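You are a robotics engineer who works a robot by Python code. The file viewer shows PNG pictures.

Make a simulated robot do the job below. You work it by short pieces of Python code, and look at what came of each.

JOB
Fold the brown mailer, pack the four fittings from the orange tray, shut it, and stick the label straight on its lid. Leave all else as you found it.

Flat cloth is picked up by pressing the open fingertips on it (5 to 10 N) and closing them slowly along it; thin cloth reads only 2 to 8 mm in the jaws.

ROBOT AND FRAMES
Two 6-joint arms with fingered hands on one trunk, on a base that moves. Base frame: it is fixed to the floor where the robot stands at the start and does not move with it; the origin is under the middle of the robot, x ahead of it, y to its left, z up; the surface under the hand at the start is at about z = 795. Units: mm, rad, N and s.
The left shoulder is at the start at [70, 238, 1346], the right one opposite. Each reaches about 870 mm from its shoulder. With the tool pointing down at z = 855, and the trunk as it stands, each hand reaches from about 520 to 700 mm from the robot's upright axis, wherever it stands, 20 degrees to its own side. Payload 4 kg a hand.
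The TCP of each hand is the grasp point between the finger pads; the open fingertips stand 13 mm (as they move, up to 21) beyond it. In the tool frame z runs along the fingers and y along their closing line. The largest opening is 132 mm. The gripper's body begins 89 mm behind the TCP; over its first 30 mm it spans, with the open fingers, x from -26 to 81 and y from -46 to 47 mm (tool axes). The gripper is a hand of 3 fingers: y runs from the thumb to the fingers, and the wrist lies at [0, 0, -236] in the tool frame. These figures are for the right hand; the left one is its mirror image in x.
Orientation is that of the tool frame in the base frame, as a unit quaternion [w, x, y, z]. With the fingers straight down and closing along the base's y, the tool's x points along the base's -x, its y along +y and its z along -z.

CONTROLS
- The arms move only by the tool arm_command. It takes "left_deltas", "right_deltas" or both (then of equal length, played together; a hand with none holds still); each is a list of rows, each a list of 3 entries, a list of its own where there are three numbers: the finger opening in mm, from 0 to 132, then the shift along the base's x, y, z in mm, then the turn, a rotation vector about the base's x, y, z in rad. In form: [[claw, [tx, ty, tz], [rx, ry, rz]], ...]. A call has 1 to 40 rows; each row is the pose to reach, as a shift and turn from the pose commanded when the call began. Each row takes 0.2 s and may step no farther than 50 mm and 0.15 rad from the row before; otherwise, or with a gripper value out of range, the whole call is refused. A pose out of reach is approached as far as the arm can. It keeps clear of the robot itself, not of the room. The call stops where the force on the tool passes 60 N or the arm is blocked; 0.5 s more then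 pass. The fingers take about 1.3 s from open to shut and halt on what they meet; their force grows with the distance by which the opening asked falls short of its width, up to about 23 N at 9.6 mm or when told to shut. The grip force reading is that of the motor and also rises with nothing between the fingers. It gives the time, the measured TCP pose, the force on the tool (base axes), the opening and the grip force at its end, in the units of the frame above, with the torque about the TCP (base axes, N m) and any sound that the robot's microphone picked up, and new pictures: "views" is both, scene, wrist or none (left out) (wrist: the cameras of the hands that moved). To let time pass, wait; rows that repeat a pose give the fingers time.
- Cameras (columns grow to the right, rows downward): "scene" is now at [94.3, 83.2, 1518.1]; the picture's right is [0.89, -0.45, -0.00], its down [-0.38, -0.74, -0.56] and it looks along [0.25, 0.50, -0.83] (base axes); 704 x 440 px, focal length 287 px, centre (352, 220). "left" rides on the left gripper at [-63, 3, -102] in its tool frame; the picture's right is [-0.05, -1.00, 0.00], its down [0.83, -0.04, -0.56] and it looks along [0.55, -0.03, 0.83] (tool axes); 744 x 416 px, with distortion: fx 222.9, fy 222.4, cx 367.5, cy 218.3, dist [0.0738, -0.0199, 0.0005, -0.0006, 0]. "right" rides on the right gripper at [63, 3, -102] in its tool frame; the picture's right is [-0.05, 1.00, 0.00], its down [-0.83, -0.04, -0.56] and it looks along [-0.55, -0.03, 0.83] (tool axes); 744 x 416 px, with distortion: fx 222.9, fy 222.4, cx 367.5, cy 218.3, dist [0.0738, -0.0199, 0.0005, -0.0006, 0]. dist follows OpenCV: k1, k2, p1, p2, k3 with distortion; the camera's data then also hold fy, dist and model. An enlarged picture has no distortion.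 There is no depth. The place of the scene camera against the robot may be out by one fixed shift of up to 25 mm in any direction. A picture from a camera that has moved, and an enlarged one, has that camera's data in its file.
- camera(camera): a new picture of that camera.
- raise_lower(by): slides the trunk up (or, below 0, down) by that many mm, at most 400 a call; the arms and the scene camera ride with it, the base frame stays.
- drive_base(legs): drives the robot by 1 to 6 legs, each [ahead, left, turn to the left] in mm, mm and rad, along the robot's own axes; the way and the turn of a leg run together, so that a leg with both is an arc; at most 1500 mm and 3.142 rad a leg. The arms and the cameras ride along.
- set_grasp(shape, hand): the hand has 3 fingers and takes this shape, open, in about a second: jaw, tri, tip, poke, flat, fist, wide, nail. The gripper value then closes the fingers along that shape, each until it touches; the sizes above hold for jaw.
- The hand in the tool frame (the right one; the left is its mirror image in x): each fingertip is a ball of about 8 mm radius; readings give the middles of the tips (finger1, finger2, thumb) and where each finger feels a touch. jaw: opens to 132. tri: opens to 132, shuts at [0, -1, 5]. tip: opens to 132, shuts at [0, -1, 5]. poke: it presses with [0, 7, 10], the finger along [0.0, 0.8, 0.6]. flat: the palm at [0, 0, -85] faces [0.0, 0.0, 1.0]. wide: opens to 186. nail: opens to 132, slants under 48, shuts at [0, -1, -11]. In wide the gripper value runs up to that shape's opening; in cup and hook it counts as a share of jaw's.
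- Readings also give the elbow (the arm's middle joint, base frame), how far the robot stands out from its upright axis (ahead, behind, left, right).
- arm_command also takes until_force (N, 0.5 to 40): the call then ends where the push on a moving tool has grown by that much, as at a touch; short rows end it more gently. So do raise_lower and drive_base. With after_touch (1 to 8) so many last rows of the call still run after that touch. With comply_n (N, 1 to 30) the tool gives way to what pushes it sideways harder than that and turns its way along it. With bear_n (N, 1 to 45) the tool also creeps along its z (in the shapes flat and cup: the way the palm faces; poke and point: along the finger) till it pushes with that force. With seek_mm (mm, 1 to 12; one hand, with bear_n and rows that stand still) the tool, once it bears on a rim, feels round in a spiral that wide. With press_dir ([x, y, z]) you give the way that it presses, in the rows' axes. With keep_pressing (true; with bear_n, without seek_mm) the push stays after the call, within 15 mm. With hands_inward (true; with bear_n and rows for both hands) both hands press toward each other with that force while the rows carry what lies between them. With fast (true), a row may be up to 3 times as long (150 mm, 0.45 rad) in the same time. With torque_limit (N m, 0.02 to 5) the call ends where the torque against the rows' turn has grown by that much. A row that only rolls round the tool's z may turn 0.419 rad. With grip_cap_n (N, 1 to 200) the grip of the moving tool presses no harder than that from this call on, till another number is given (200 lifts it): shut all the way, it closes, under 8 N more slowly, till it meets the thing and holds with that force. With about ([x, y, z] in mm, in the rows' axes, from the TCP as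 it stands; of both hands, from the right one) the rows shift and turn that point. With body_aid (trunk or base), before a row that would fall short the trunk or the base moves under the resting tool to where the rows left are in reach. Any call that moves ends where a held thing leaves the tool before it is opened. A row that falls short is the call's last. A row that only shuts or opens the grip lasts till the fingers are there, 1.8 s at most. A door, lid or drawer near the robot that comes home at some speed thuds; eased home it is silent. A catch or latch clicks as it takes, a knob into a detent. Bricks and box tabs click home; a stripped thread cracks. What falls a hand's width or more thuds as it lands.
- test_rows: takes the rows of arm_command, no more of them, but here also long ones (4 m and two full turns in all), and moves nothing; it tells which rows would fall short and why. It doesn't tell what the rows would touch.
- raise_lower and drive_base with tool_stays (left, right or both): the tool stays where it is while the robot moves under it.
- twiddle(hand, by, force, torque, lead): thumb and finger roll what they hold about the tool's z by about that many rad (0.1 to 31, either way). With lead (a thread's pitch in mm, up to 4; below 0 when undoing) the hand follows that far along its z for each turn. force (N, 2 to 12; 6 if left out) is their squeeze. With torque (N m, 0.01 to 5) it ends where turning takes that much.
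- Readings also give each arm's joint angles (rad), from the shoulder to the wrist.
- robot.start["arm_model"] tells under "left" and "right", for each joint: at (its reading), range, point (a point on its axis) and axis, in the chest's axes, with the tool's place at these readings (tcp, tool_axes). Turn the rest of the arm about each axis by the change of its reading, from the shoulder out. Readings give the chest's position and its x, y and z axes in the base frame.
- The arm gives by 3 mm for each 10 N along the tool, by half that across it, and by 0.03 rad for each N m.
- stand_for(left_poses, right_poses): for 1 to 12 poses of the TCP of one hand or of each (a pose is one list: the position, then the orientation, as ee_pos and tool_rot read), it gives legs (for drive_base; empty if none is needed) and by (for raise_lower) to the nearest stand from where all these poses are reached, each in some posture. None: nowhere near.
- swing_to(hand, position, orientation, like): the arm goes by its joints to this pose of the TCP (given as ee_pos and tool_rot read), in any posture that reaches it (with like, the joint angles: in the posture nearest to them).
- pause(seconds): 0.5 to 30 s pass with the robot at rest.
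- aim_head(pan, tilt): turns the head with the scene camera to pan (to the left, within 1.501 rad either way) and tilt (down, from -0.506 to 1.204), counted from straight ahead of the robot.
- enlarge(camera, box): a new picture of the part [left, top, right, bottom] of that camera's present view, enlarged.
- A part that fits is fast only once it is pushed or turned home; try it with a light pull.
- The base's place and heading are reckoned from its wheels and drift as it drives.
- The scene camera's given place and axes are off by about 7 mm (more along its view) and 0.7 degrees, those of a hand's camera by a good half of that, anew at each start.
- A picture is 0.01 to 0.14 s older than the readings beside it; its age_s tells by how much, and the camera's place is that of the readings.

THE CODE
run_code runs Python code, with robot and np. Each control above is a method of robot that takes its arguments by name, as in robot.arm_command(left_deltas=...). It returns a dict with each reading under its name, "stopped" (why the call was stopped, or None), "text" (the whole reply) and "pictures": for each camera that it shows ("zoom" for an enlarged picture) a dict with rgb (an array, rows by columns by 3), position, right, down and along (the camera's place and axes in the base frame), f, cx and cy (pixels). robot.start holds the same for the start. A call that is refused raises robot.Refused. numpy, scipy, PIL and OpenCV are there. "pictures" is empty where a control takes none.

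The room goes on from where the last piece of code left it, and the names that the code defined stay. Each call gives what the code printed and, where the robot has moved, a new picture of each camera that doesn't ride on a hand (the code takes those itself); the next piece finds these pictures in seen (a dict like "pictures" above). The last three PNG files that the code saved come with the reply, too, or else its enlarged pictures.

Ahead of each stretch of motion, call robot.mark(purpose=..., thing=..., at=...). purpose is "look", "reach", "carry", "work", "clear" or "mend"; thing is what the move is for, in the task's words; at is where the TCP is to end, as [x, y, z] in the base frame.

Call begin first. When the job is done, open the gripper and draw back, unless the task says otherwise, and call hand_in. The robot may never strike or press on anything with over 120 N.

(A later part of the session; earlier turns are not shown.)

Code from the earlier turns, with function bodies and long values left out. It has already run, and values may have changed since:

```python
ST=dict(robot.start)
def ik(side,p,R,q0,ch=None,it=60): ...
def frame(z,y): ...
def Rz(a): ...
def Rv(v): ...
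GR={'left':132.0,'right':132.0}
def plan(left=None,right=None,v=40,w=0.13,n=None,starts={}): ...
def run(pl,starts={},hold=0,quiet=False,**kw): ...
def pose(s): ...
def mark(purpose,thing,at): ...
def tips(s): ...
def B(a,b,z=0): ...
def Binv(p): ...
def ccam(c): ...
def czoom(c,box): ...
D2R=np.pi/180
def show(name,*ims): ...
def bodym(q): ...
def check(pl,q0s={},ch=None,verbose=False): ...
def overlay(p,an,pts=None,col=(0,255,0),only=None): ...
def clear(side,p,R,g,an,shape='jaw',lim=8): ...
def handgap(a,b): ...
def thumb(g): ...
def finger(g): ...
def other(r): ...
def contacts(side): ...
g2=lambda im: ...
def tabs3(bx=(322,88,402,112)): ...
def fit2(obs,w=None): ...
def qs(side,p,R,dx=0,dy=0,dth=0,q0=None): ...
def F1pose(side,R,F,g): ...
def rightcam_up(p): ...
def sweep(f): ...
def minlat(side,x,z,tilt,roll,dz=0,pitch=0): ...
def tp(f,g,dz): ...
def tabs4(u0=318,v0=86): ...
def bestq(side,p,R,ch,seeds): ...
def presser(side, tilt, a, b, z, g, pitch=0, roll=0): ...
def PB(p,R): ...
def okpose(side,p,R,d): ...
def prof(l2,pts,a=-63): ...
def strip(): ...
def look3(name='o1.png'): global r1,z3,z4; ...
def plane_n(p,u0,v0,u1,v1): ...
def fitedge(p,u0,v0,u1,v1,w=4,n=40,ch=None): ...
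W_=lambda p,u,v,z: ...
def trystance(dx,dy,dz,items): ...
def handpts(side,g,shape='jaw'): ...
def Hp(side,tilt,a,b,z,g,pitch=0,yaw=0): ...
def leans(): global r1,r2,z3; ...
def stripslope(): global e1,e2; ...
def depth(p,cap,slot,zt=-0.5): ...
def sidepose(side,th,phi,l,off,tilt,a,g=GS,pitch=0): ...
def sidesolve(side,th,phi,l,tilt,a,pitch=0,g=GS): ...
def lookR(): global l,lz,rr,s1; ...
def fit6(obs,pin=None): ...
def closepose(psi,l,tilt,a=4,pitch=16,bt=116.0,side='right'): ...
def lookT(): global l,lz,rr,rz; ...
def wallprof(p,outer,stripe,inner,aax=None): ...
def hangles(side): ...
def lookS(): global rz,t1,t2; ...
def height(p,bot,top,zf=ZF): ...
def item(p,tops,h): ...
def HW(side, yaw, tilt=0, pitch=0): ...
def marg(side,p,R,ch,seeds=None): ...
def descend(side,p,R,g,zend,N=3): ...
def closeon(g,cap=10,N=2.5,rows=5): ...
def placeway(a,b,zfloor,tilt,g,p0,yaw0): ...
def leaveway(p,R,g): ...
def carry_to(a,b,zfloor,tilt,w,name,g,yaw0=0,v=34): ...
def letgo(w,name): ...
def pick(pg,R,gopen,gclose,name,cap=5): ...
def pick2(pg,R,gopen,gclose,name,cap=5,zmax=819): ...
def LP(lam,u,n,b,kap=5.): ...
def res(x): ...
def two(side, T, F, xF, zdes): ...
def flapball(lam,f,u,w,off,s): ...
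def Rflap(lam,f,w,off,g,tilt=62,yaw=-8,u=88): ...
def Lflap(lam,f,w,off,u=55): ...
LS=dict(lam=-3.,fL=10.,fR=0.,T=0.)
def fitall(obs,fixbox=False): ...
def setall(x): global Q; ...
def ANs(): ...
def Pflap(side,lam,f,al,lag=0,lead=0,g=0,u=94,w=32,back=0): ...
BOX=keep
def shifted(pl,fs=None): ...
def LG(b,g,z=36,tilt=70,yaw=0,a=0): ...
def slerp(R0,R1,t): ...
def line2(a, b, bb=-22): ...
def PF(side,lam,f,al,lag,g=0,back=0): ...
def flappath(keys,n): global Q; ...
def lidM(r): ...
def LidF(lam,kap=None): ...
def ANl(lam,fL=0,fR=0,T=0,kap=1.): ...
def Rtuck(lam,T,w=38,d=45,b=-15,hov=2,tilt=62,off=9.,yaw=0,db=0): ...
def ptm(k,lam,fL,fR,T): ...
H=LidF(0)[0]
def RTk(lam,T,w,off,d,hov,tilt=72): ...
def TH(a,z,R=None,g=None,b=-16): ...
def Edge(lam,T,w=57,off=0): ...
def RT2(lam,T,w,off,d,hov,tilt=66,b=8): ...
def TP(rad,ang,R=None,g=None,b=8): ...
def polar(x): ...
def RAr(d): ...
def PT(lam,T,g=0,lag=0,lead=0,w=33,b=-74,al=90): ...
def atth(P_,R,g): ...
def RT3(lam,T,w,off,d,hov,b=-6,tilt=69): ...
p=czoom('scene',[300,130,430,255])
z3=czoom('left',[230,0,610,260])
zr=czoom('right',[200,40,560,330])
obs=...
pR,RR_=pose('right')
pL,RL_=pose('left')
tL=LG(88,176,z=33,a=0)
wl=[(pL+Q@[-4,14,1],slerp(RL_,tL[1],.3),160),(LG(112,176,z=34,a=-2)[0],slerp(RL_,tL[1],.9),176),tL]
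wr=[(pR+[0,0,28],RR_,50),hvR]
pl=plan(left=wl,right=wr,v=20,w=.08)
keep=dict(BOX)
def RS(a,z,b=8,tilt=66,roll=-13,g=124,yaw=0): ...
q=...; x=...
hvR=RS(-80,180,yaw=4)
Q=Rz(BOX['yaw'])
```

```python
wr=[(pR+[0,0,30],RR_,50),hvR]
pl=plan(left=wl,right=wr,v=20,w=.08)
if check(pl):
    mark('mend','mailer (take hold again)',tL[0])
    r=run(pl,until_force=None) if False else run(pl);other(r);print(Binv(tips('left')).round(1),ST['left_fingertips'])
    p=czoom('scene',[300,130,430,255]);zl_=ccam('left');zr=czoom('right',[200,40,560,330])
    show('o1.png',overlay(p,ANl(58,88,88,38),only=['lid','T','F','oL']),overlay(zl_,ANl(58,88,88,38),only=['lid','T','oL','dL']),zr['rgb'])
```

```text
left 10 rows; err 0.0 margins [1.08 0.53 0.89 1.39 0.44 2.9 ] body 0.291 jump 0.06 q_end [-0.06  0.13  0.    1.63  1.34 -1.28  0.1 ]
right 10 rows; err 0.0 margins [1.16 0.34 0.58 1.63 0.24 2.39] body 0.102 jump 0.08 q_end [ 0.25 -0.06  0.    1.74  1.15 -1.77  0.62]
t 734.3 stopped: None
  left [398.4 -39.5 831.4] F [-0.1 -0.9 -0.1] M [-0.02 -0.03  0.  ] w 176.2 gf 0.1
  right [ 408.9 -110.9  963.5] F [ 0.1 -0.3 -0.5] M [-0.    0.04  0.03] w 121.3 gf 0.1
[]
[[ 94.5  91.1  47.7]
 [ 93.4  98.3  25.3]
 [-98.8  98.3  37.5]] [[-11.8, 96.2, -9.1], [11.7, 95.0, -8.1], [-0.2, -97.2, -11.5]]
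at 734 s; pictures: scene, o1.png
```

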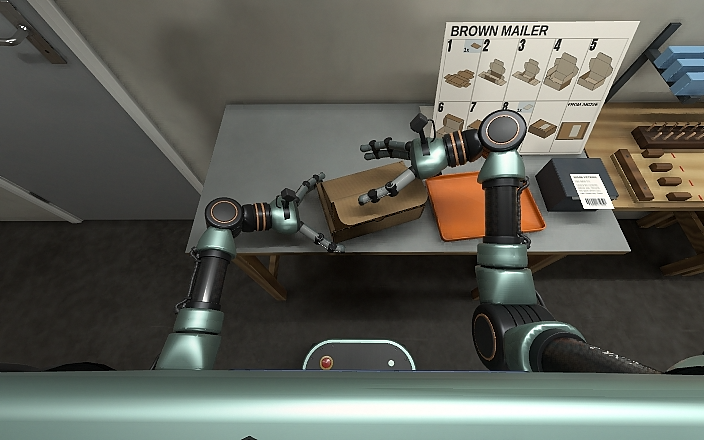

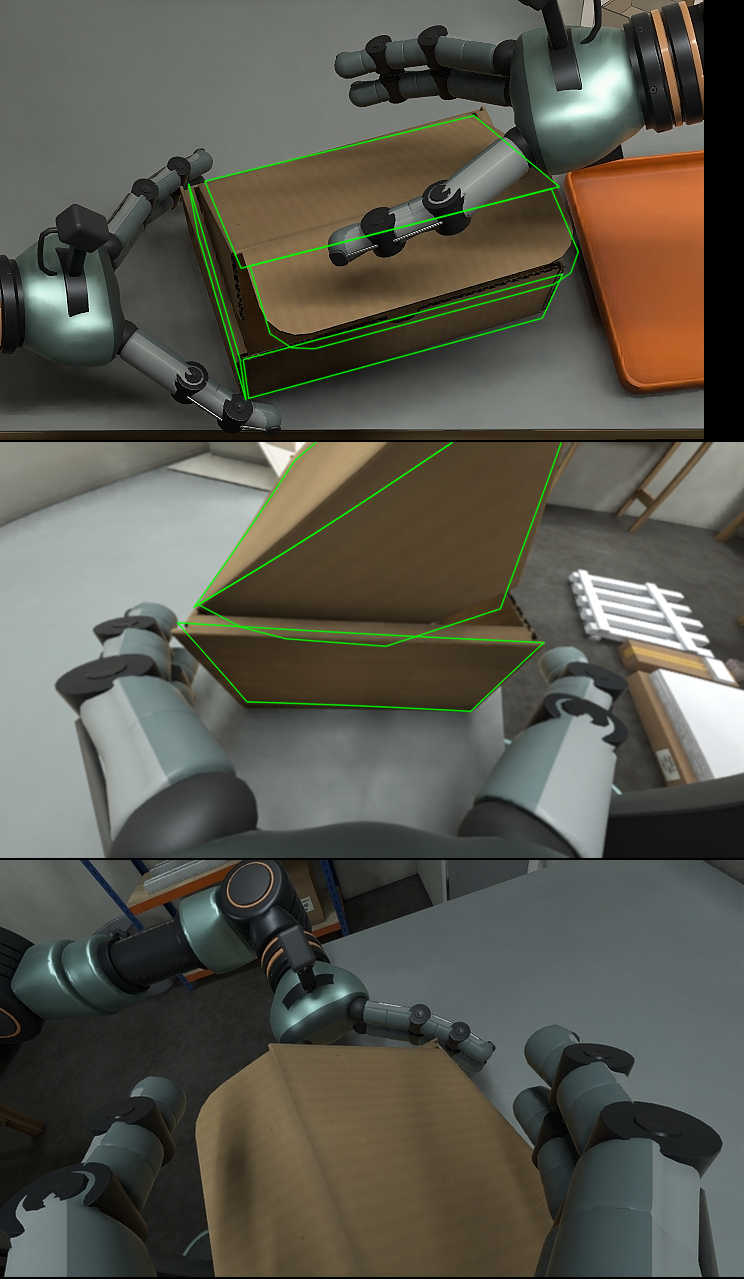

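```python
pL,RL_=pose('left');d=Q@np.array([4.,0,0])
pl={'left':[(pL+d*min(1,(i+1)/2),RL_,float(g)) for i,g in enumerate((160,148,140,133,126,119,114,114))]}
mark('reach','mailer (take hold again)',pL+d)
r=run(pl);contacts('left');print(Binv(tips('left')).round(1),ST['left_fingertips'])
p=czoom('scene',[300,130,430,255]);zl_=ccam('left')
show('o1.png',overlay(p,ANl(54,88,88,38),only=['lid','T','F','oL']),overlay(zl_,ANl(54,88,88,38),only=['lid','T','oL','dL']))
```

```text
t 736.9 stopped: None
  left [404.1 -37.9 830.6] F [-0.5  1.6  1.8] M [0.   0.06 0.02] w 147.2 gf 5.0
  right [ 408.9 -111.   965.3] F [ 1.3 -0.2  0.2] M [-0.03  0.02 -0.01] w 124.0 gf 0.1
  > left_mean force: [-0.15, 0.74, 0.98]
  > left_touch: [[-12.6, 66.3, -27.3], -, [-1.7, -68.8, -19.8]]
  > right_mean force: [-0.07, 0.01, -0.03]
[[-12.6, 66.3, -27.3], None, [-1.7, -68.8, -19.8]]
[ 70.6 108.2  53.8] n [-0.51  0.81  0.29] 31.3
[-64.5 105.3  41. ] n [0.54 0.75 0.39] 23.4
[[ 86.4  82.7  44.9]
 [ 83.2  89.6  20.7]
 [-77.1  87.8  31.9]] [[-12.9, 82.2, -0.3], [12.2, 79.0, 1.5], [0.8, -81.3, -0.2]]
at 737 s; pictures: scene, o1.png
```

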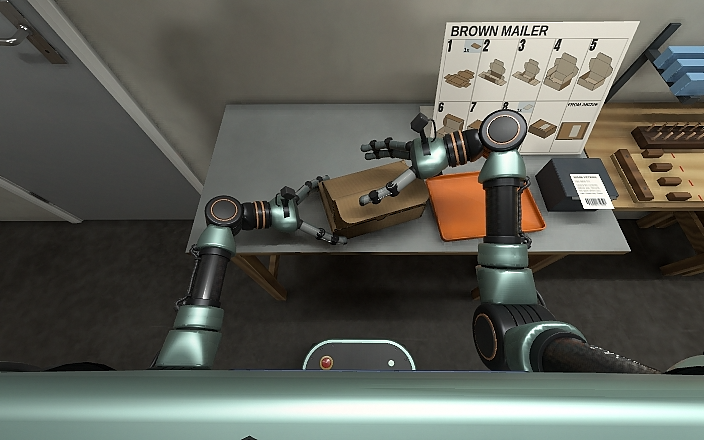

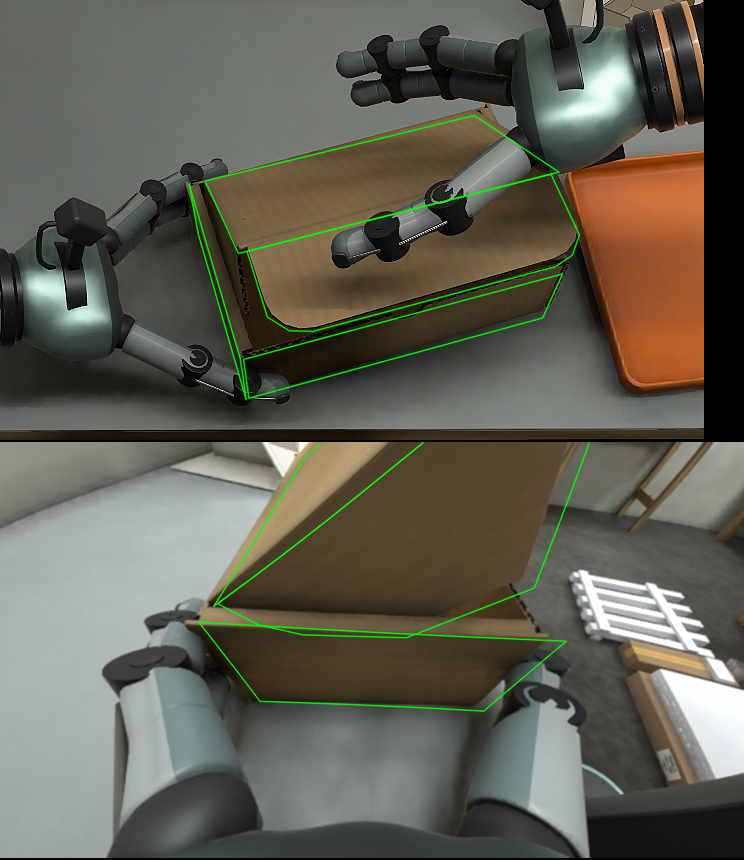

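```python
pL,RL_=pose('left');d=Q@np.array([0.,7.5,0])
pl={'left':[(pL+d*f,RL_,float(g)) for f,g in((.3,152),(1,152),(1,142),(1,134),(1,126),(1,119),(1,113),(1,113))]}
mark('reach','mailer (take hold again)',pL+d)
r=run(pl);contacts('left');print(Binv(tips('left')).round(1),ST['left_fingertips'])
p=czoom('scene',[300,130,430,255]);zl_=ccam('left')
show('o1.png',overlay(p,ANl(54,88,88,38),only=['lid','T','F','oL']),overlay(zl_,ANl(54,88,88,38),only=['lid','T','oL','dL']))
```

```text
t 739.4 stopped: None
  left [400.7 -31.1 829.3] F [-0.5  1.8  1.3] M [-0.02  0.04 -0.05] w 128.5 gf 23.0
  right [ 409.1 -110.9  965.2] F [ 0.2  0.2 -0.1] M [0.   0.02 0.02] w 124.0 gf 0.1
  > left_mean force: [-0.55, 0.6, 0.77]
  > left_touch: [[-12.0, 66.9, -16.1], [10.7, 66.7, -5.6], [-0.4, -68.6, -7.5]]
  > right_mean force: [-0.73, 0.12, 0.11]
[[-12.0, 66.9, -16.1], [10.7, 66.7, -5.6], [-0.4, -68.6, -7.5]]
[ 69.9 105.2  48.1] n [-0.32  0.89  0.32] 21.3
[ 69.7 103.1  23.1] n [-0.47  0.78  0.42] 12.7
[-65.6 101.7  34.3] n [0.6  0.73 0.34] 12.3
[[ 76.8  86.3  41.2]
 [ 75.7  93.2  17.8]
 [-72.9  92.7  30.1]] [[-12.0, 73.9, 4.0], [12.3, 72.7, 5.5], [0.4, -75.9, 2.4]]
at 739 s; pictures: scene, o1.png
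```

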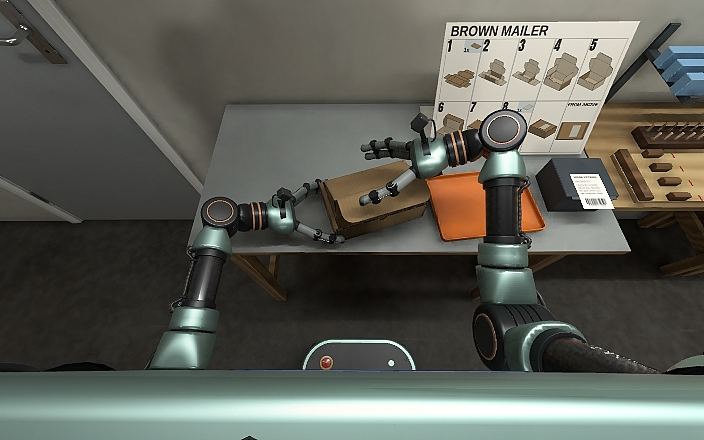

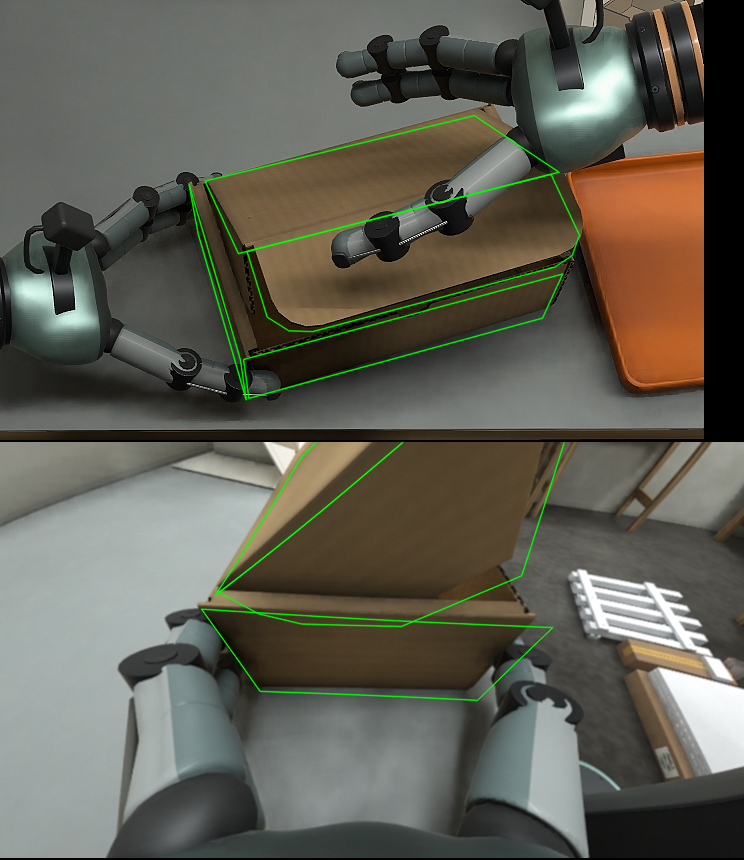

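```python
obs=[(p,254,352,('B',-66.7,105,61.5)),(p,571,259,('B',-66.7,-105,61.5)),(p,209,183,('B',68,96,62.5)),(p,484,109,('B',68,-96,62.5)),(p,245,246,('L',131,97.5)),(zl_,260,685-442,('B',67,108.2,-1.5)),(zl_,470,689-442,('B',-67,108.2,-1.5))]
LS.update(lam=54,T=38);x=fitall(obs);setall(x);LS.update(fL=88,fR=88,T=38)
pL,RL_=pose('left');c0=BOX['c'].copy();y0=BOX['yaw'];c1=np.array([418,-123,798.]);y1=-0.015
pl={'left':[]}
for t in np.linspace(0,1,8)[1:]:
    Rr=Rz((y1-y0)*t);pl['left'].append((c0+(c1-c0)*t+Rr@(pL-c0)+[0,0,.3*t],Rr@RL_,113.))
if check(pl):
    mark('carry','mailer (turn it square)',pl['left'][-1][0])
    r=run(pl);other(r);BOX.update(c=c1,yaw=y1);Q=Rz(y1);contacts('left')
    p=czoom('scene',[305,130,435,255]);zl_=ccam('left');zr=czoom('right',[200,40,560,330])
    show('o1.png',g2(p['rgb']),zl_['rgb'],zr['rgb'])
```

```text
c [ 430.3 -128.2] yaw 0.314 lam,fL,fR,T [53.1 88.  88.  38. ] [2.  3.2 5.  4.1 1.4 0.8 1.4]
left 7 rows; err 0.0 margins [1.14 0.55 0.94 1.48 0.38 2.91] body 0.312 jump 0.06 q_end [ 0.25  0.15  0.    1.25  1.37 -1.63 -0.09]
t 741.3 stopped: None
  left [422.  -19.5 830.4] F [ 0.3 -0.6  0.3] M [-0.03  0.01  0.03] w 128.5 gf 22.7
  right [ 409.3 -110.8  965.1] F [-0.8 -0.3  0.1] M [ 0.   -0.03  0.01] w 124.0 gf 0.1
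  > left_touch: [[-12.5, 66.5, -16.8], [11.4, 66.9, -5.3], [-0.5, -69.6, -6.3]]
[]
[[-12.5, 66.5, -16.8], [11.4, 66.9, -5.3], [-0.5, -69.6, -6.3]]
[ 69.2 113.7  49.8] n [-0.32  0.89  0.34] 22.1
[ 69.5 111.   23.4] n [-0.45  0.81  0.37] 12.3
[-67.  110.8  35.1] n [0.6  0.72 0.35] 10.8
at 741 s; pictures: scene, o1.png
```

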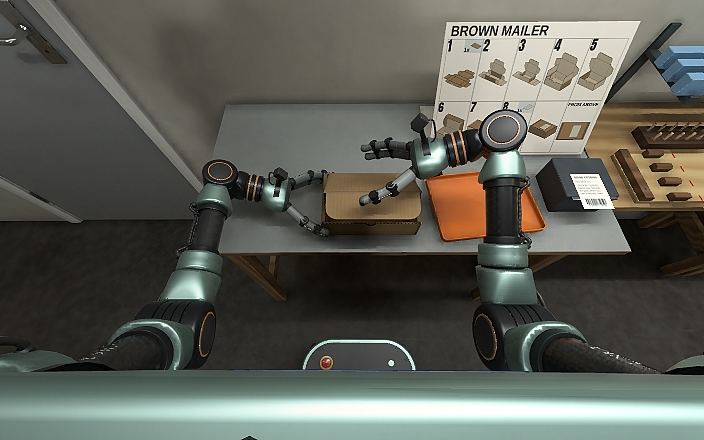

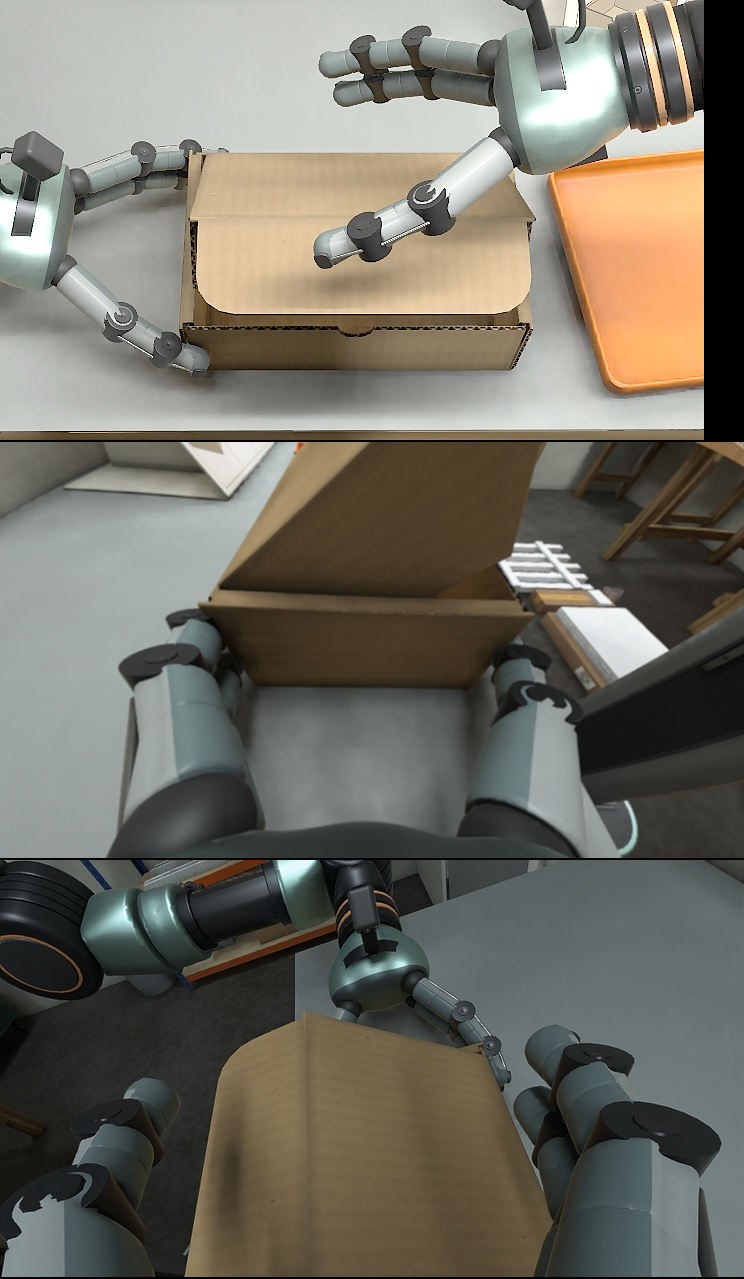

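```python
obs=[(p,188,327,('B',-66.7,105,61.5)),(p,526,328,('B',-66.7,-105,61.5)),(p,510,369,('B',-67.5,-107.5,-1.5)),(p,206,154,('B',68,96,62.5)),(p,191,220,('L',131,97.5)),(p,534,220,('L',131,-97.5)),(zl_,257,685-442,('B',67,108.2,-1.5)),(zl_,465,688-442,('B',-67,108.2,-1.5)),(p,240,314,('T',57,70)),(p,490,314,('T',57,-70)),(zr,305,1013-860,('L',131,96.5)),(zr,220,1076-860,('T',57,70))]
x=fitall(obs);setall(x);LS.update(fL=88,fR=88)
lam0,T0=LS['lam'],LS['T']
def RSk(lam,T,w,roll,yaw,off=7.5): return RS(*Edge(lam,T,w,off),b=24,tilt=64,roll=roll,yaw=yaw)
KK=[(lam0,T0,39,-13,2,20),(lam0+.5,T0+1,39,-13,2,7.5),(55,55,38,-7,4,7.3),(55,75,37,3,6,7)]
P=[RSk(*k) for k in KK]
a_=plan(right=P[:1],v=20);b_=plan(right=P[1:],v=7,w=.06,starts={'right':P[0]});pl={'right':a_['right']+b_['right']}
print([clear('right',*x,ANl(k[0],88,88,k[1]),lim=6) for x,k in zip(P,KK)],handgap((*pose('left'),130),P[-1]))
if check(pl):
    mark('work','mailer tuck flap',P[-1][0])
    r=run(pl,until_force=12);other(r);contacts('right');print(Binv(tips('right')).round(1),Edge(55,75,37,7))
    p=czoom('scene',[305,130,435,255]);zr=czoom('right',[130,40,490,330]);zl_=ccam('left');an=ANl(55,88,88,75)
    show('o1.png',overlay(p,an,only=['lid','T','F']),overlay(zr,an,only=['lid','T','F']),overlay(zl_,an,only=['lid','T','dL']))
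```

```text
c [ 420.3 -121.3] yaw 0.004 lam,fL,fR,T [53.2 88.  88.  41.4] [0.7 0.1 0.9 4.1 0.8 1.3 3.5 3.8 2.  2.7 1.9 2.1]
[{}, {'T': (-2.2, 'thtip')}, {'T': (-2.5, 'thtip')}, {'T': (-2.9, 'thtip')}] 97.3
right 9 rows; err 0.0 margins [1.29 0.31 0.75 1.74 0.21 2.42] body 0.071 jump 0.06 q_end [ 0.14 -0.09  0.    1.77  1.01 -1.63  0.29]
t 744.3 stopped: None
  left [422.6 -19.9 830.1] F [1.7 0.6 1.1] M [-0.01  0.03  0.04] w 128.5 gf 23.1
  right [ 417.3 -109.2  921.3] F [-2.7 -0.   1.7] M [-0.01  0.14  0.08] w 125.1 gf 0.1
  > left_touch: [[-12.1, 67.3, -16.7], [10.5, 67.6, -5.4], [0.2, -67.5, -5.7]]
  > right_touch: [-, -, [-4.7, -68.5, 7.0]]
[]
[None, None, [-4.7, -68.5, 7.0]]
[-70.1  23.8 112.7] n [ 0.66 -0.05 -0.75] 7.2
[[ 67.2  14.9 135. ]
 [ 66.6   3.5 113.4]
 [-74.9  24.2 118.1]] [-72.65 118.42]
at 744 s; pictures: scene, o1.png
```

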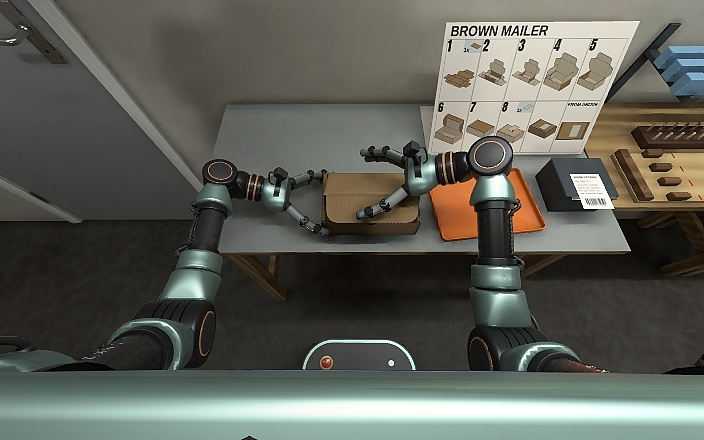

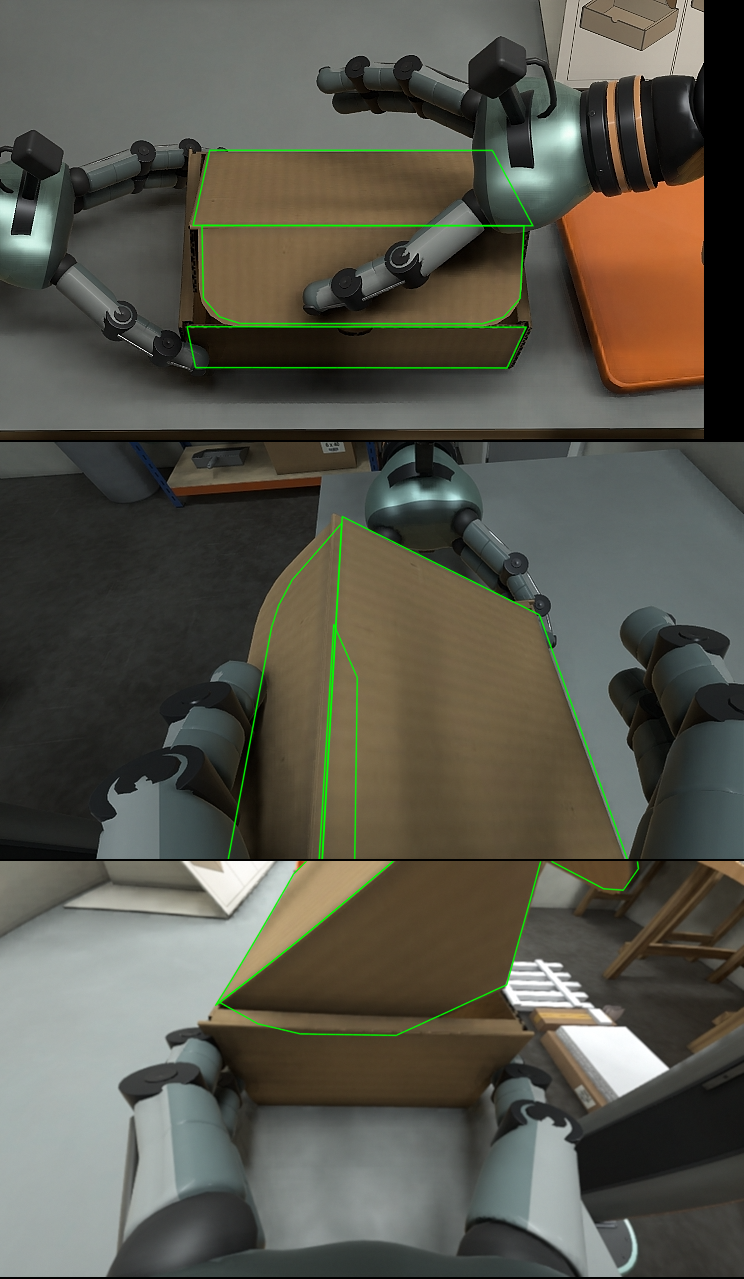

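```python
s0=P[-1];KK2=[(55.5,88,36.5,11,8,6.3),(56,99,36,19,9,5.6),(56.5,108,35.5,25,10,5.)]
P2=[RSk(*k) for k in KK2];pl=plan(right=P2,v=5,w=.06,starts={'right':s0})
print([clear('right',*x,ANl(k[0],88,88,k[1]),lim=6) for x,k in zip(P2,KK2)])
if check(pl):
    r=run(pl,starts={'right':s0},until_force=12);other(r);contacts('right');print(Binv(tips('right')).round(1),Edge(56.5,108,35.5,7))
    p=czoom('scene',[305,130,435,255]);zr=czoom('right',[130,40,490,330]);z3=czoom('left',[380,0,620,200]);an=ANl(56.5,88,88,106)
    show('o1.png',overlay(p,an,only=['lid','T','F']),overlay(zr,an,only=['lid','T','F']),g2(z3['rgb']))
```

```text
[{'lid': (5.1, 'body'), 'T': (-3.6, 'thtip')}, {'lid': (5.7, 'thprox'), 'T': (-4.4, 'thtip')}, {'lid': (4.9, 'thprox'), 'T': (-5.0, 'thtip')}]
right 7 rows; err 0.0 margins [1.16 0.27 0.6  1.86 0.41 2.75] body 0.031 jump 0.05 q_end [ 0.01 -0.13  0.    1.92  0.93 -1.43 -0.02]
t 746.2 stopped: None
  left [421.6 -20.6 831.1] F [ 3.4 -0.6  0.4] M [-0.05  0.    0.22] w 129.1 gf 23.0
  right [ 424.9 -112.9  930.9] F [-4.3  0.4  2.1] M [0.04 0.25 0.07] w 123.6 gf 0.1
  > left_touch: [[-11.9, 67.7, -15.9], [10.9, 67.0, -6.3], [0.5, -68.5, -5.6]]
  > right_touch: [-, -, [-4.1, -64.6, 6.9]]
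[]
[None, None, [-4.1, -64.6, 6.9]]
[-49.6  22.3  99.8] n [ 0.95  0.04 -0.32] 6.9
[[ 65.6   8.5 169.6]
 [ 72.1  -4.3 149.9]
 [-56.2  22.  102. ]] [-57.97 101.67]
at 746 s; pictures: scene, o1.png
```

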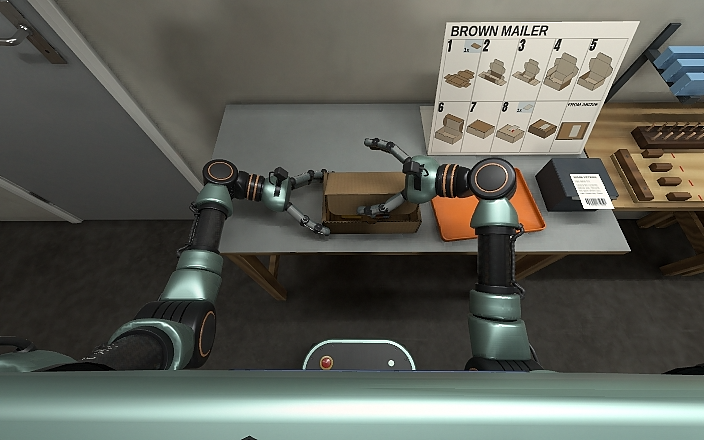

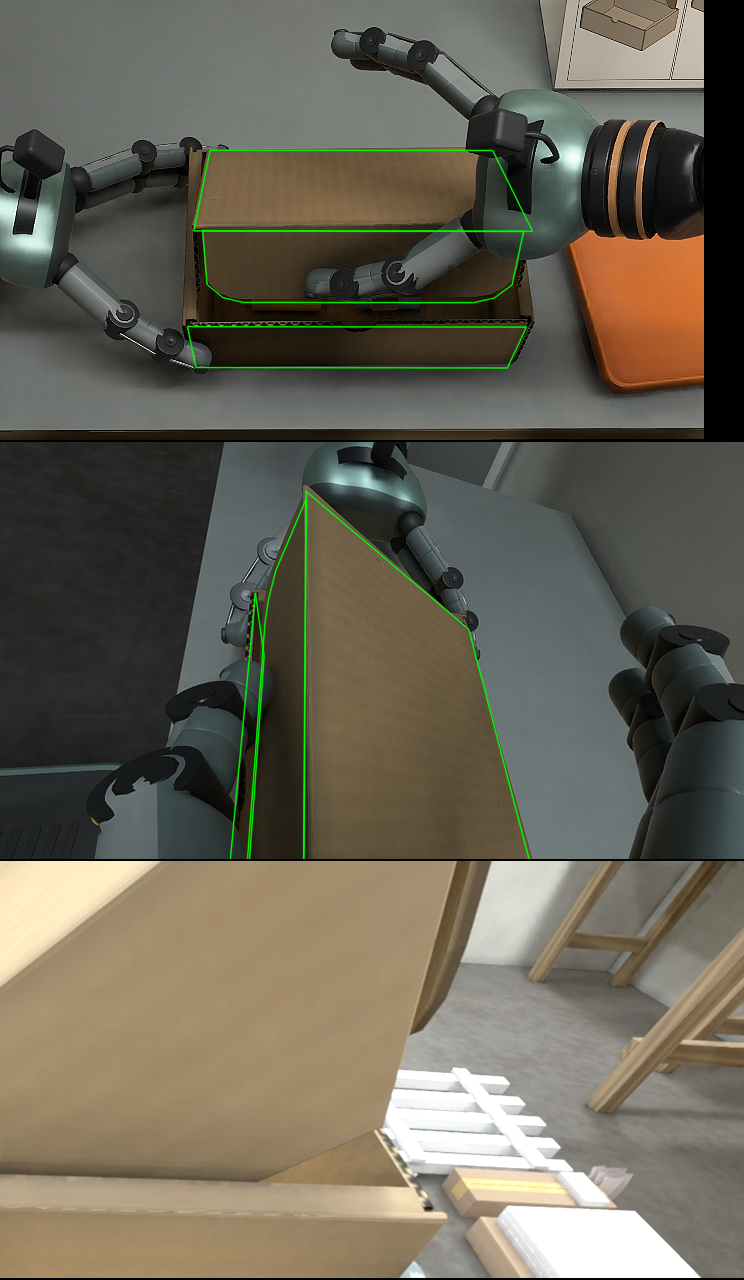

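```python
s0=P2[-1];e0=Edge(56.5,108,35.5,5.);Hz=H[[0,2]]
def rotH(e,d): c,s=np.cos(d*D2R),np.sin(d*D2R);v=e-Hz;return Hz+np.array([c*v[0]-s*v[1],s*v[0]+c*v[1]])
P3=[RS(*rotH(e0,d),b=24,tilt=64+d*.15,roll=25+d*.6,yaw=10) for d in(4.5,9,13.5)]
pl=plan(right=P3,v=5,w=.06,starts={'right':s0});print(rotH(e0,13.5),clear('right',*P3[-1],ANl(70,88,88,106),lim=6))
if check(pl):
    mark('work','mailer lid (tuck it in)',P3[-1][0])
    r=run(pl,starts={'right':s0},until_force=8);other(r);contacts('right');print(Binv(tips('right')).round(1))
    p=czoom('scene',[305,130,435,255]);zr=czoom('right',[130,40,490,330]);z3=czoom('left',[380,0,620,200]);an=ANl(70,88,88,106)
    show('o1.png',overlay(p,an,only=['lid']),g2(zr['rgb']),g2(z3['rgb']))
```

```text
[-61.84  71.2 ] {'F': (1.8, 'thtip'), 'lid': (0.5, 'thprox'), 'T': (-6.2, 'thtip')}
right 5 rows; err 0.0 margins [1.08 0.28 0.6  1.85 0.6  2.75] body 0.034 jump 0.06 q_end [-0.07 -0.12  0.    1.89  1.01 -1.32 -0.25]
t 747.7 stopped: None
  left [421.5 -20.4 831.1] F [ 3.5 -0.7 -0.6] M [-0.04  0.09  0.2 ] w 129.7 gf 23.0
  right [ 413.9 -111.5  910.1] F [-3.1 -0.9  3.6] M [0.03 0.32 0.05] w 124.8 gf 0.0
  > left_touch: [[-12.5, 67.6, -15.9], [11.3, 66.8, -4.7], [0.3, -68.2, -4.8]]
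  > right_touch: [-, -, [-4.0, -67.4, 7.8]]
[]
[None, None, [-4.0, -67.4, 7.8]]
[-57.5  24.4  69.9] n [ 0.95  0.14 -0.28] 6.3
[[ 48.8  10.4 157.2]
 [ 58.3  -2.2 138.5]
 [-63.5  23.6  71.7]]
at 748 s; pictures: scene, o1.png
```

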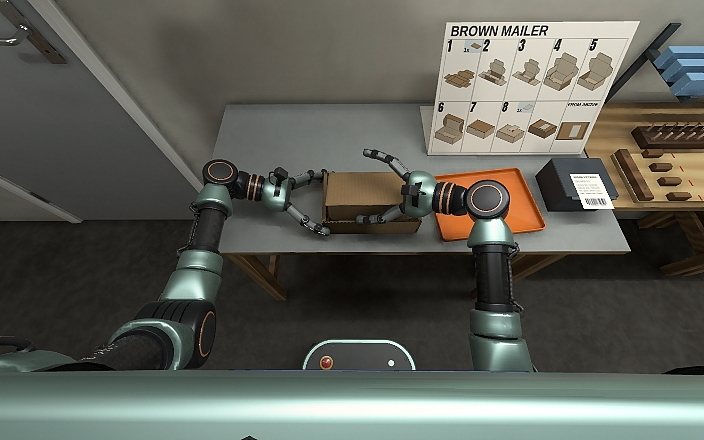

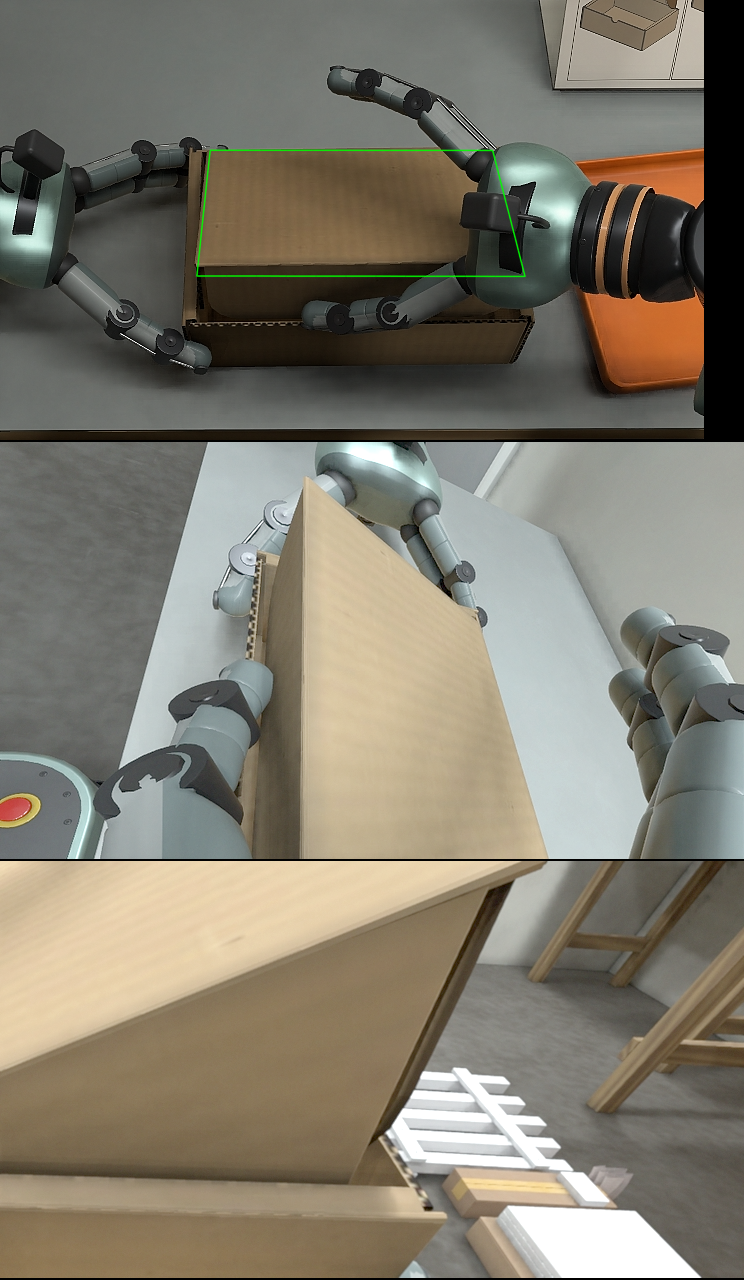

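```python
obs=[(p,188,322,('B',-66.7,105,61.5)),(p,529,319,('B',-66.7,-105,61.5)),(p,513,362,('B',-67.5,-107.5,-1.5)),(p,207,151,('B',68,96,62.5)),(p,196,266,('L',131,97.5)),(zr,306,479-442,('L',131,96.5)),(z3,545,865-861,('L',131,97.5)),(z3,446,1214-861,('B',-67,109.5,63)),(zr,257,555-442,('B',-66.7,105,61.5))]
LS.update(lam=68,T=105);x=fitall(obs);setall(x);LS.update(fL=88,fR=88)
print(Edge(LS['lam'],105),Binv(tips('right')).round(1));contacts('right')
z4=czoom('right',[215,90,335,230])
show('o1.png',overlay(z3,ANl(LS['lam'],88,88,105),only=['T','F']),g2(z4['rgb']))
pR,RR_=pose('right')
for dr,dt in((0,0),(8,2),(12,3),(16,4)):
    R_=Q@Rv([0,dr*D2R,0])@Q.T@Rv(Q[:,0]*dt*D2R)@RR_;x=atth(tips('right')[2]+Q@[-4,0,1],R_,124)
    print(dr,dt,[(l_,clear('right',*x,ANl(l_,88,88,101),lim=4)) for l_ in(68,72,76)])
```

```text
c [ 423.6 -122. ] yaw 0.029 lam,fL,fR,T [ 67.1  88.   88.  105. ] [3.2 0.2 0.3 2.5 0.6 1.5 2.4 3.  2. ]
[-61.01  56.12] [[ 45.7  10.  157.2]
 [ 54.9  -2.8 138.5]
 [-66.2  26.1  71.7]]
[None, None, [-4.0, -67.4, 7.8]]
[-60.2  26.8  69.9] n [ 0.95  0.11 -0.28] 6.3
0 0 [(68, {'F': (2.3, 'thtip'), 'T': (-1.3, 'thtip')}), (72, {'F': (2.3, 'thtip'), 'T': (-0.6, 'thtip')}), (76, {'F': (2.3, 'thtip'), 'T': (-0.5, 'thtip')})]
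8 2 [(68, {'F': (2.1, 'thtip'), 'lid': (-1.1, 'body'), 'T': (-1.3, 'thtip')}), (72, {'F': (2.1, 'thtip'), 'T': (-0.6, 'thtip')}), (76, {'F': (2.1, 'thtip'), 'T': (-0.6, 'thtip')})]
12 3 [(68, {'F': (2.1, 'thtip'), 'lid': (-4.7, 'body'), 'T': (-4.7, 'body'), 'dR': (3.0, 'body')}), (72, {'F': (2.1, 'thtip'), 'lid': (2.3, 'thprox'), 'T': (-0.7, 'thtip')}), (76, {'F': (2.1, 'thtip'), 'T': (-0.6, 'thtip')})]
16 4 [(68, {'F': (2.0, 'thtip'), 'lid': (-8.2, 'body'), 'T': (-8.2, 'body'), 'dR': (-1.2, 'body')}), (72, {'F': (2.0, 'thtip'), 'lid': (-0.5, 'thprox'), 'T': (-0.7, 'thtip')}), (76, {'F': (2.0, 'thtip'), 'lid': (3.1, 'thprox'), 'T': (-0.6, 'thtip')})]
at 748 s; pictures: o1.png
```

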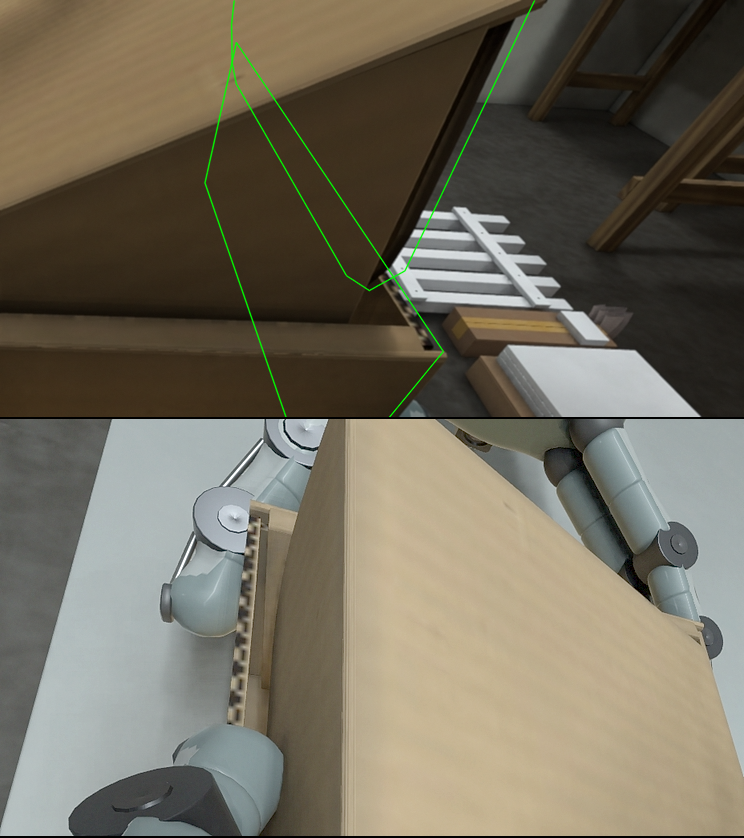

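```python
tb=tips('right')[2]
def rolled(dr,dt,d): return atth(tb+Q@np.array(d,float),Rv(Q[:,1]*dr*D2R)@Rv(Q[:,0]*dt*D2R)@RR_,124)
wr=[rolled(10,3,[-1,0,0]),rolled(20,6,[-4,0,1])];pl=plan(right=wr,v=5,w=.06)
if check(pl):
    r=run(pl,until_force=10);other(r);contacts('right');print(Binv(tips('right')).round(1))
    p=czoom('scene',[305,130,435,255]);zr=czoom('right',[130,40,490,330]);z3=czoom('left',[380,0,620,200]);an=ANl(73,88,88,100)
    show('o1.png',overlay(p,an,only=['lid']),g2(zr['rgb']),overlay(z3,an,only=['lid','T']))
```

```text
right 7 rows; err 0.0 margins [1.09 0.29 0.63 1.79 0.61 2.81] body 0.05 jump 0.05 q_end [ 0.01 -0.06  0.    1.76  1.07 -1.4   0.07]
t 749.5 stopped: None
  left [421.3 -20.7 831.2] F [ 2.6  0.3 -0.2] M [-0.04  0.07  0.36] w 129.8 gf 22.9
  right [ 420.4 -116.4  887.7] F [-3.9  0.2  4.2] M [-0.44  0.19 -0.31] w 124.4 gf 0.0
  > left_touch: [[-11.4, 66.9, -16.0], [10.2, 66.9, -5.3], [-0.3, -68.1, -2.8]]
  > right_touch: [-, -, [-5.8, -30.1, -77.1]]
[]
[None, None, [-5.8, -30.1, -77.1]]
[-54.3 -57.  107.6] n [ 0.15 -0.91  0.38] 90.8
[[ 63.8  -0.3 113.5]
 [ 65.6 -11.4  91.9]
 [-68.   26.   73.4]]
at 749 s; pictures: scene, o1.png
```

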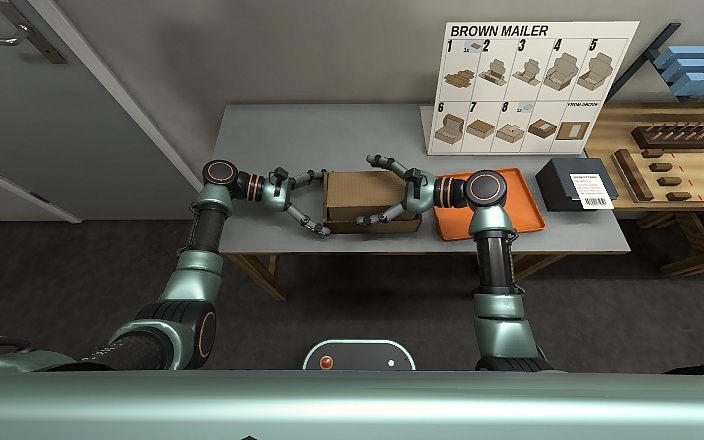

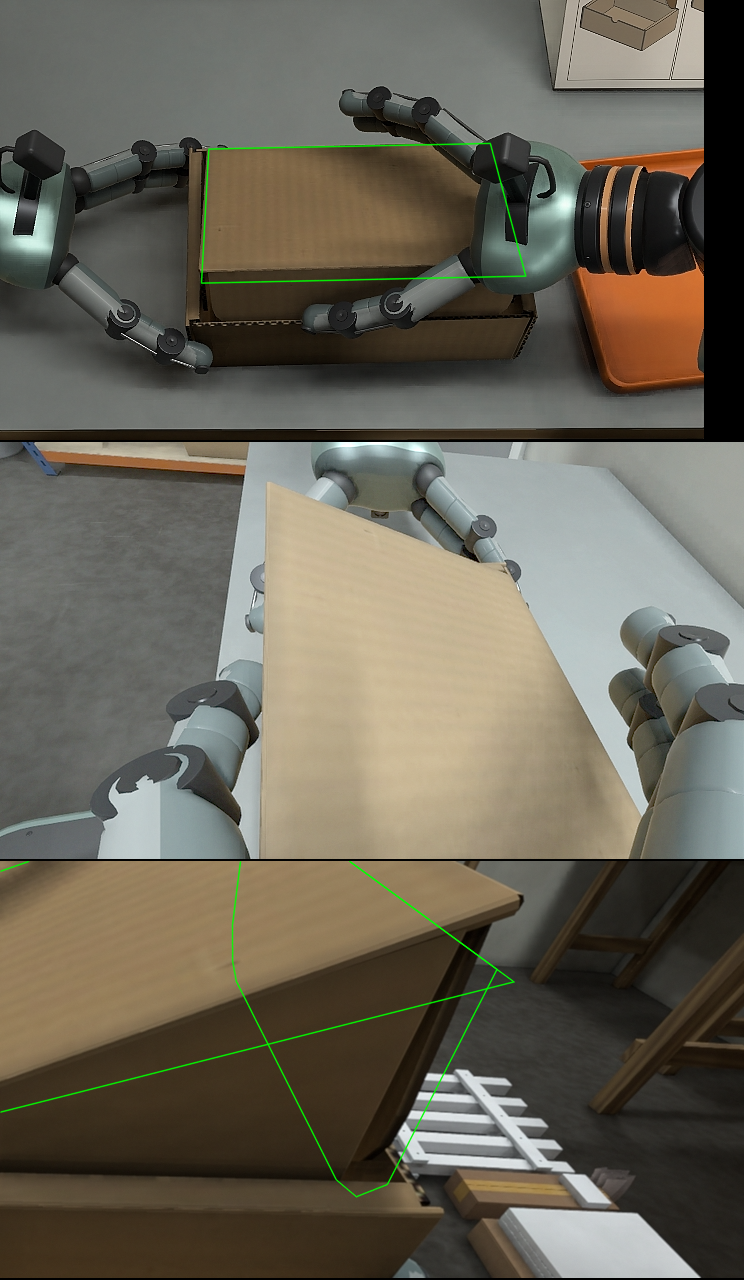

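```python
pR,RR_=pose('right')
def RP(lam,n,u=108,b=-8,roll=2,tilt=62,g=124):
    R=Q@Rv([0,-roll*D2R,0])@Rv([tilt*D2R,0,0])@frame([0,0,-1],[1,0,0])
    return (B(*LP(lam,u,-n,b))-R@(finger(g)+[-12,0,0]),R,g)
hv=RP(68,20)
wr=[(pR+Q@[-16,0,16],RR_,124),(hv[0]+Q@[25,0,10],hv[1],124),hv]
pl=plan(right=wr,v=25,w=.08);ok=check(pl)
print([clear('right',*x,ANl(68,88,88,101),lim=4) for x in pl['right']],[clear('right',*RP(l_,8.5),ANl(l_,88,88,95),lim=8) for l_ in(69,80,90)],handgap((*pose('left'),130),RP(90,8)))
if ok:
    mark('reach','mailer lid',hv[0])
    r=run(pl);other(r)
    p=czoom('scene',[305,130,435,255]);z3=czoom('left',[380,0,620,200]);an=ANl(69,88,88,101)
    show('o1.png',g2(p['rgb']),overlay(z3,an,only=['lid','T']))
```

```text
right 6 rows; err 0.0 margins [1.12 0.33 0.5  1.76 0.22 2.66] body 0.085 jump 0.09 q_end [-0.03 -0.02  0.    2.01  1.1  -1.78  0.32]
[{}, {}, {}, {}, {}, {}] [{'lid': (-0.6, 'f2tip')}, {'lid': (-0.6, 'f2tip')}, {'lid': (-0.6, 'f2tip')}] 102.9
t 751.2 stopped: None
  left [422.3 -20.6 831.5] F [-1.2  0.2  1.1] M [-0.01 -0.01 -0.01] w 130.1 gf 23.5
  right [ 327.6 -129.5  926.9] F [0.3 0.4 0.5] M [-0.01 -0.01  0.  ] w 124.4 gf 0.0
  > left_touch: [[-11.9, 65.7, -14.5], [11.2, 66.3, -3.5], [-0.2, -68.7, -3.2]]
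[]
at 751 s; pictures: scene, o1.png
```

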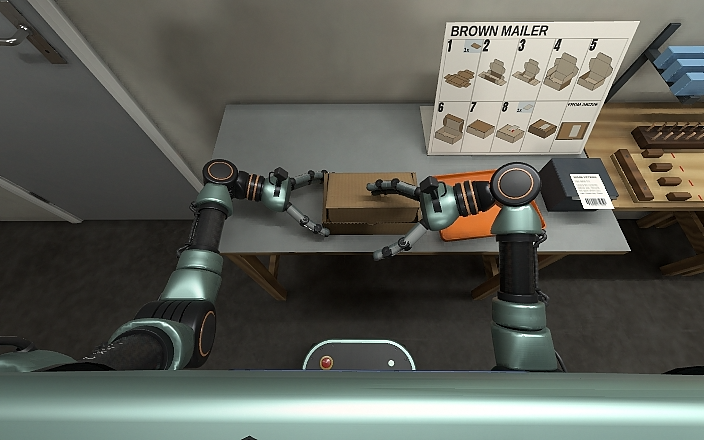

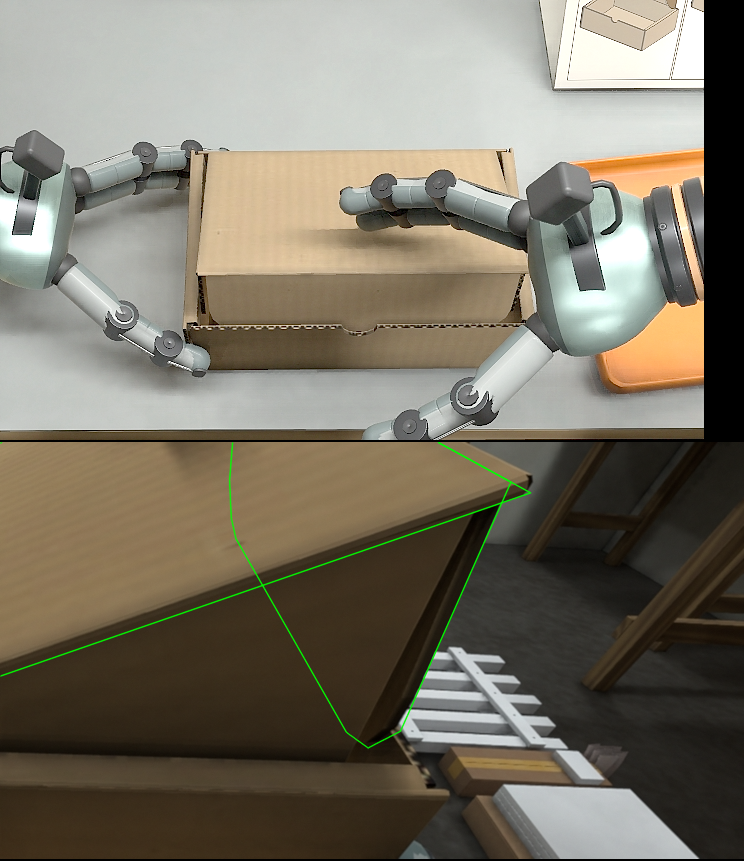

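```python
BOX['c']=np.array([420.8,-122.5,798.]);BOX['yaw']=0.006;Q=Rz(BOX['yaw'])
wr=[RP(69,9)]+[RP(l_,8.5) for l_ in(74,79,84,88,91,94)]
pl=plan(right=wr,v=6,w=.06)
if check(pl):
    mark('work','mailer lid (press it shut)',wr[-2][0])
    r=run(pl,until_force=13);other(r);contacts('right');print(Binv(tips('right')).round(1))
    p=czoom('scene',[305,130,435,255]);z3=czoom('left',[180,60,600,300]);zr=czoom('right',[300,40,660,330]);an=ANl(90,88,88,90)
    show('o1.png',g2(p['rgb']),g2(z3['rgb']),g2(zr['rgb']))
```

```text
right 10 rows; err 0.0 margins [1.01 0.37 0.49 1.77 0.24 2.7 ] body 0.13 jump 0.04 q_end [-0.14 -0.03  0.    1.94  1.07 -1.68  0.16]
t 754.0 stopped: None
  left [422.  -20.6 831.6] F [-0.4 -0.3  0. ] M [-0.03  0.02 -0.02] w 130.0 gf 22.9
  right [ 309.2 -131.4  873.2] F [1.2 0.4 4.5] M [ 0.06 -0.43  0.02] w 125.1 gf 0.0
  > left_touch: [[-12.2, 65.0, -14.9], [11.0, 66.9, -3.9], [0.6, -68.7, -4.1]]
  > right_touch: [-, [-16.1, 75.9, 12.7], -]
[]
[None, [-16.1, 75.9, 12.7], None]
[-34.9  -4.2  58.9] n [ 0.49  0.48 -0.73] 9.9
[[ -42.3    2.8   86.7]
 [ -39.7   -9.    66.1]
 [-182.6   -5.3   69.2]]
at 754 s; pictures: scene, o1.png
```

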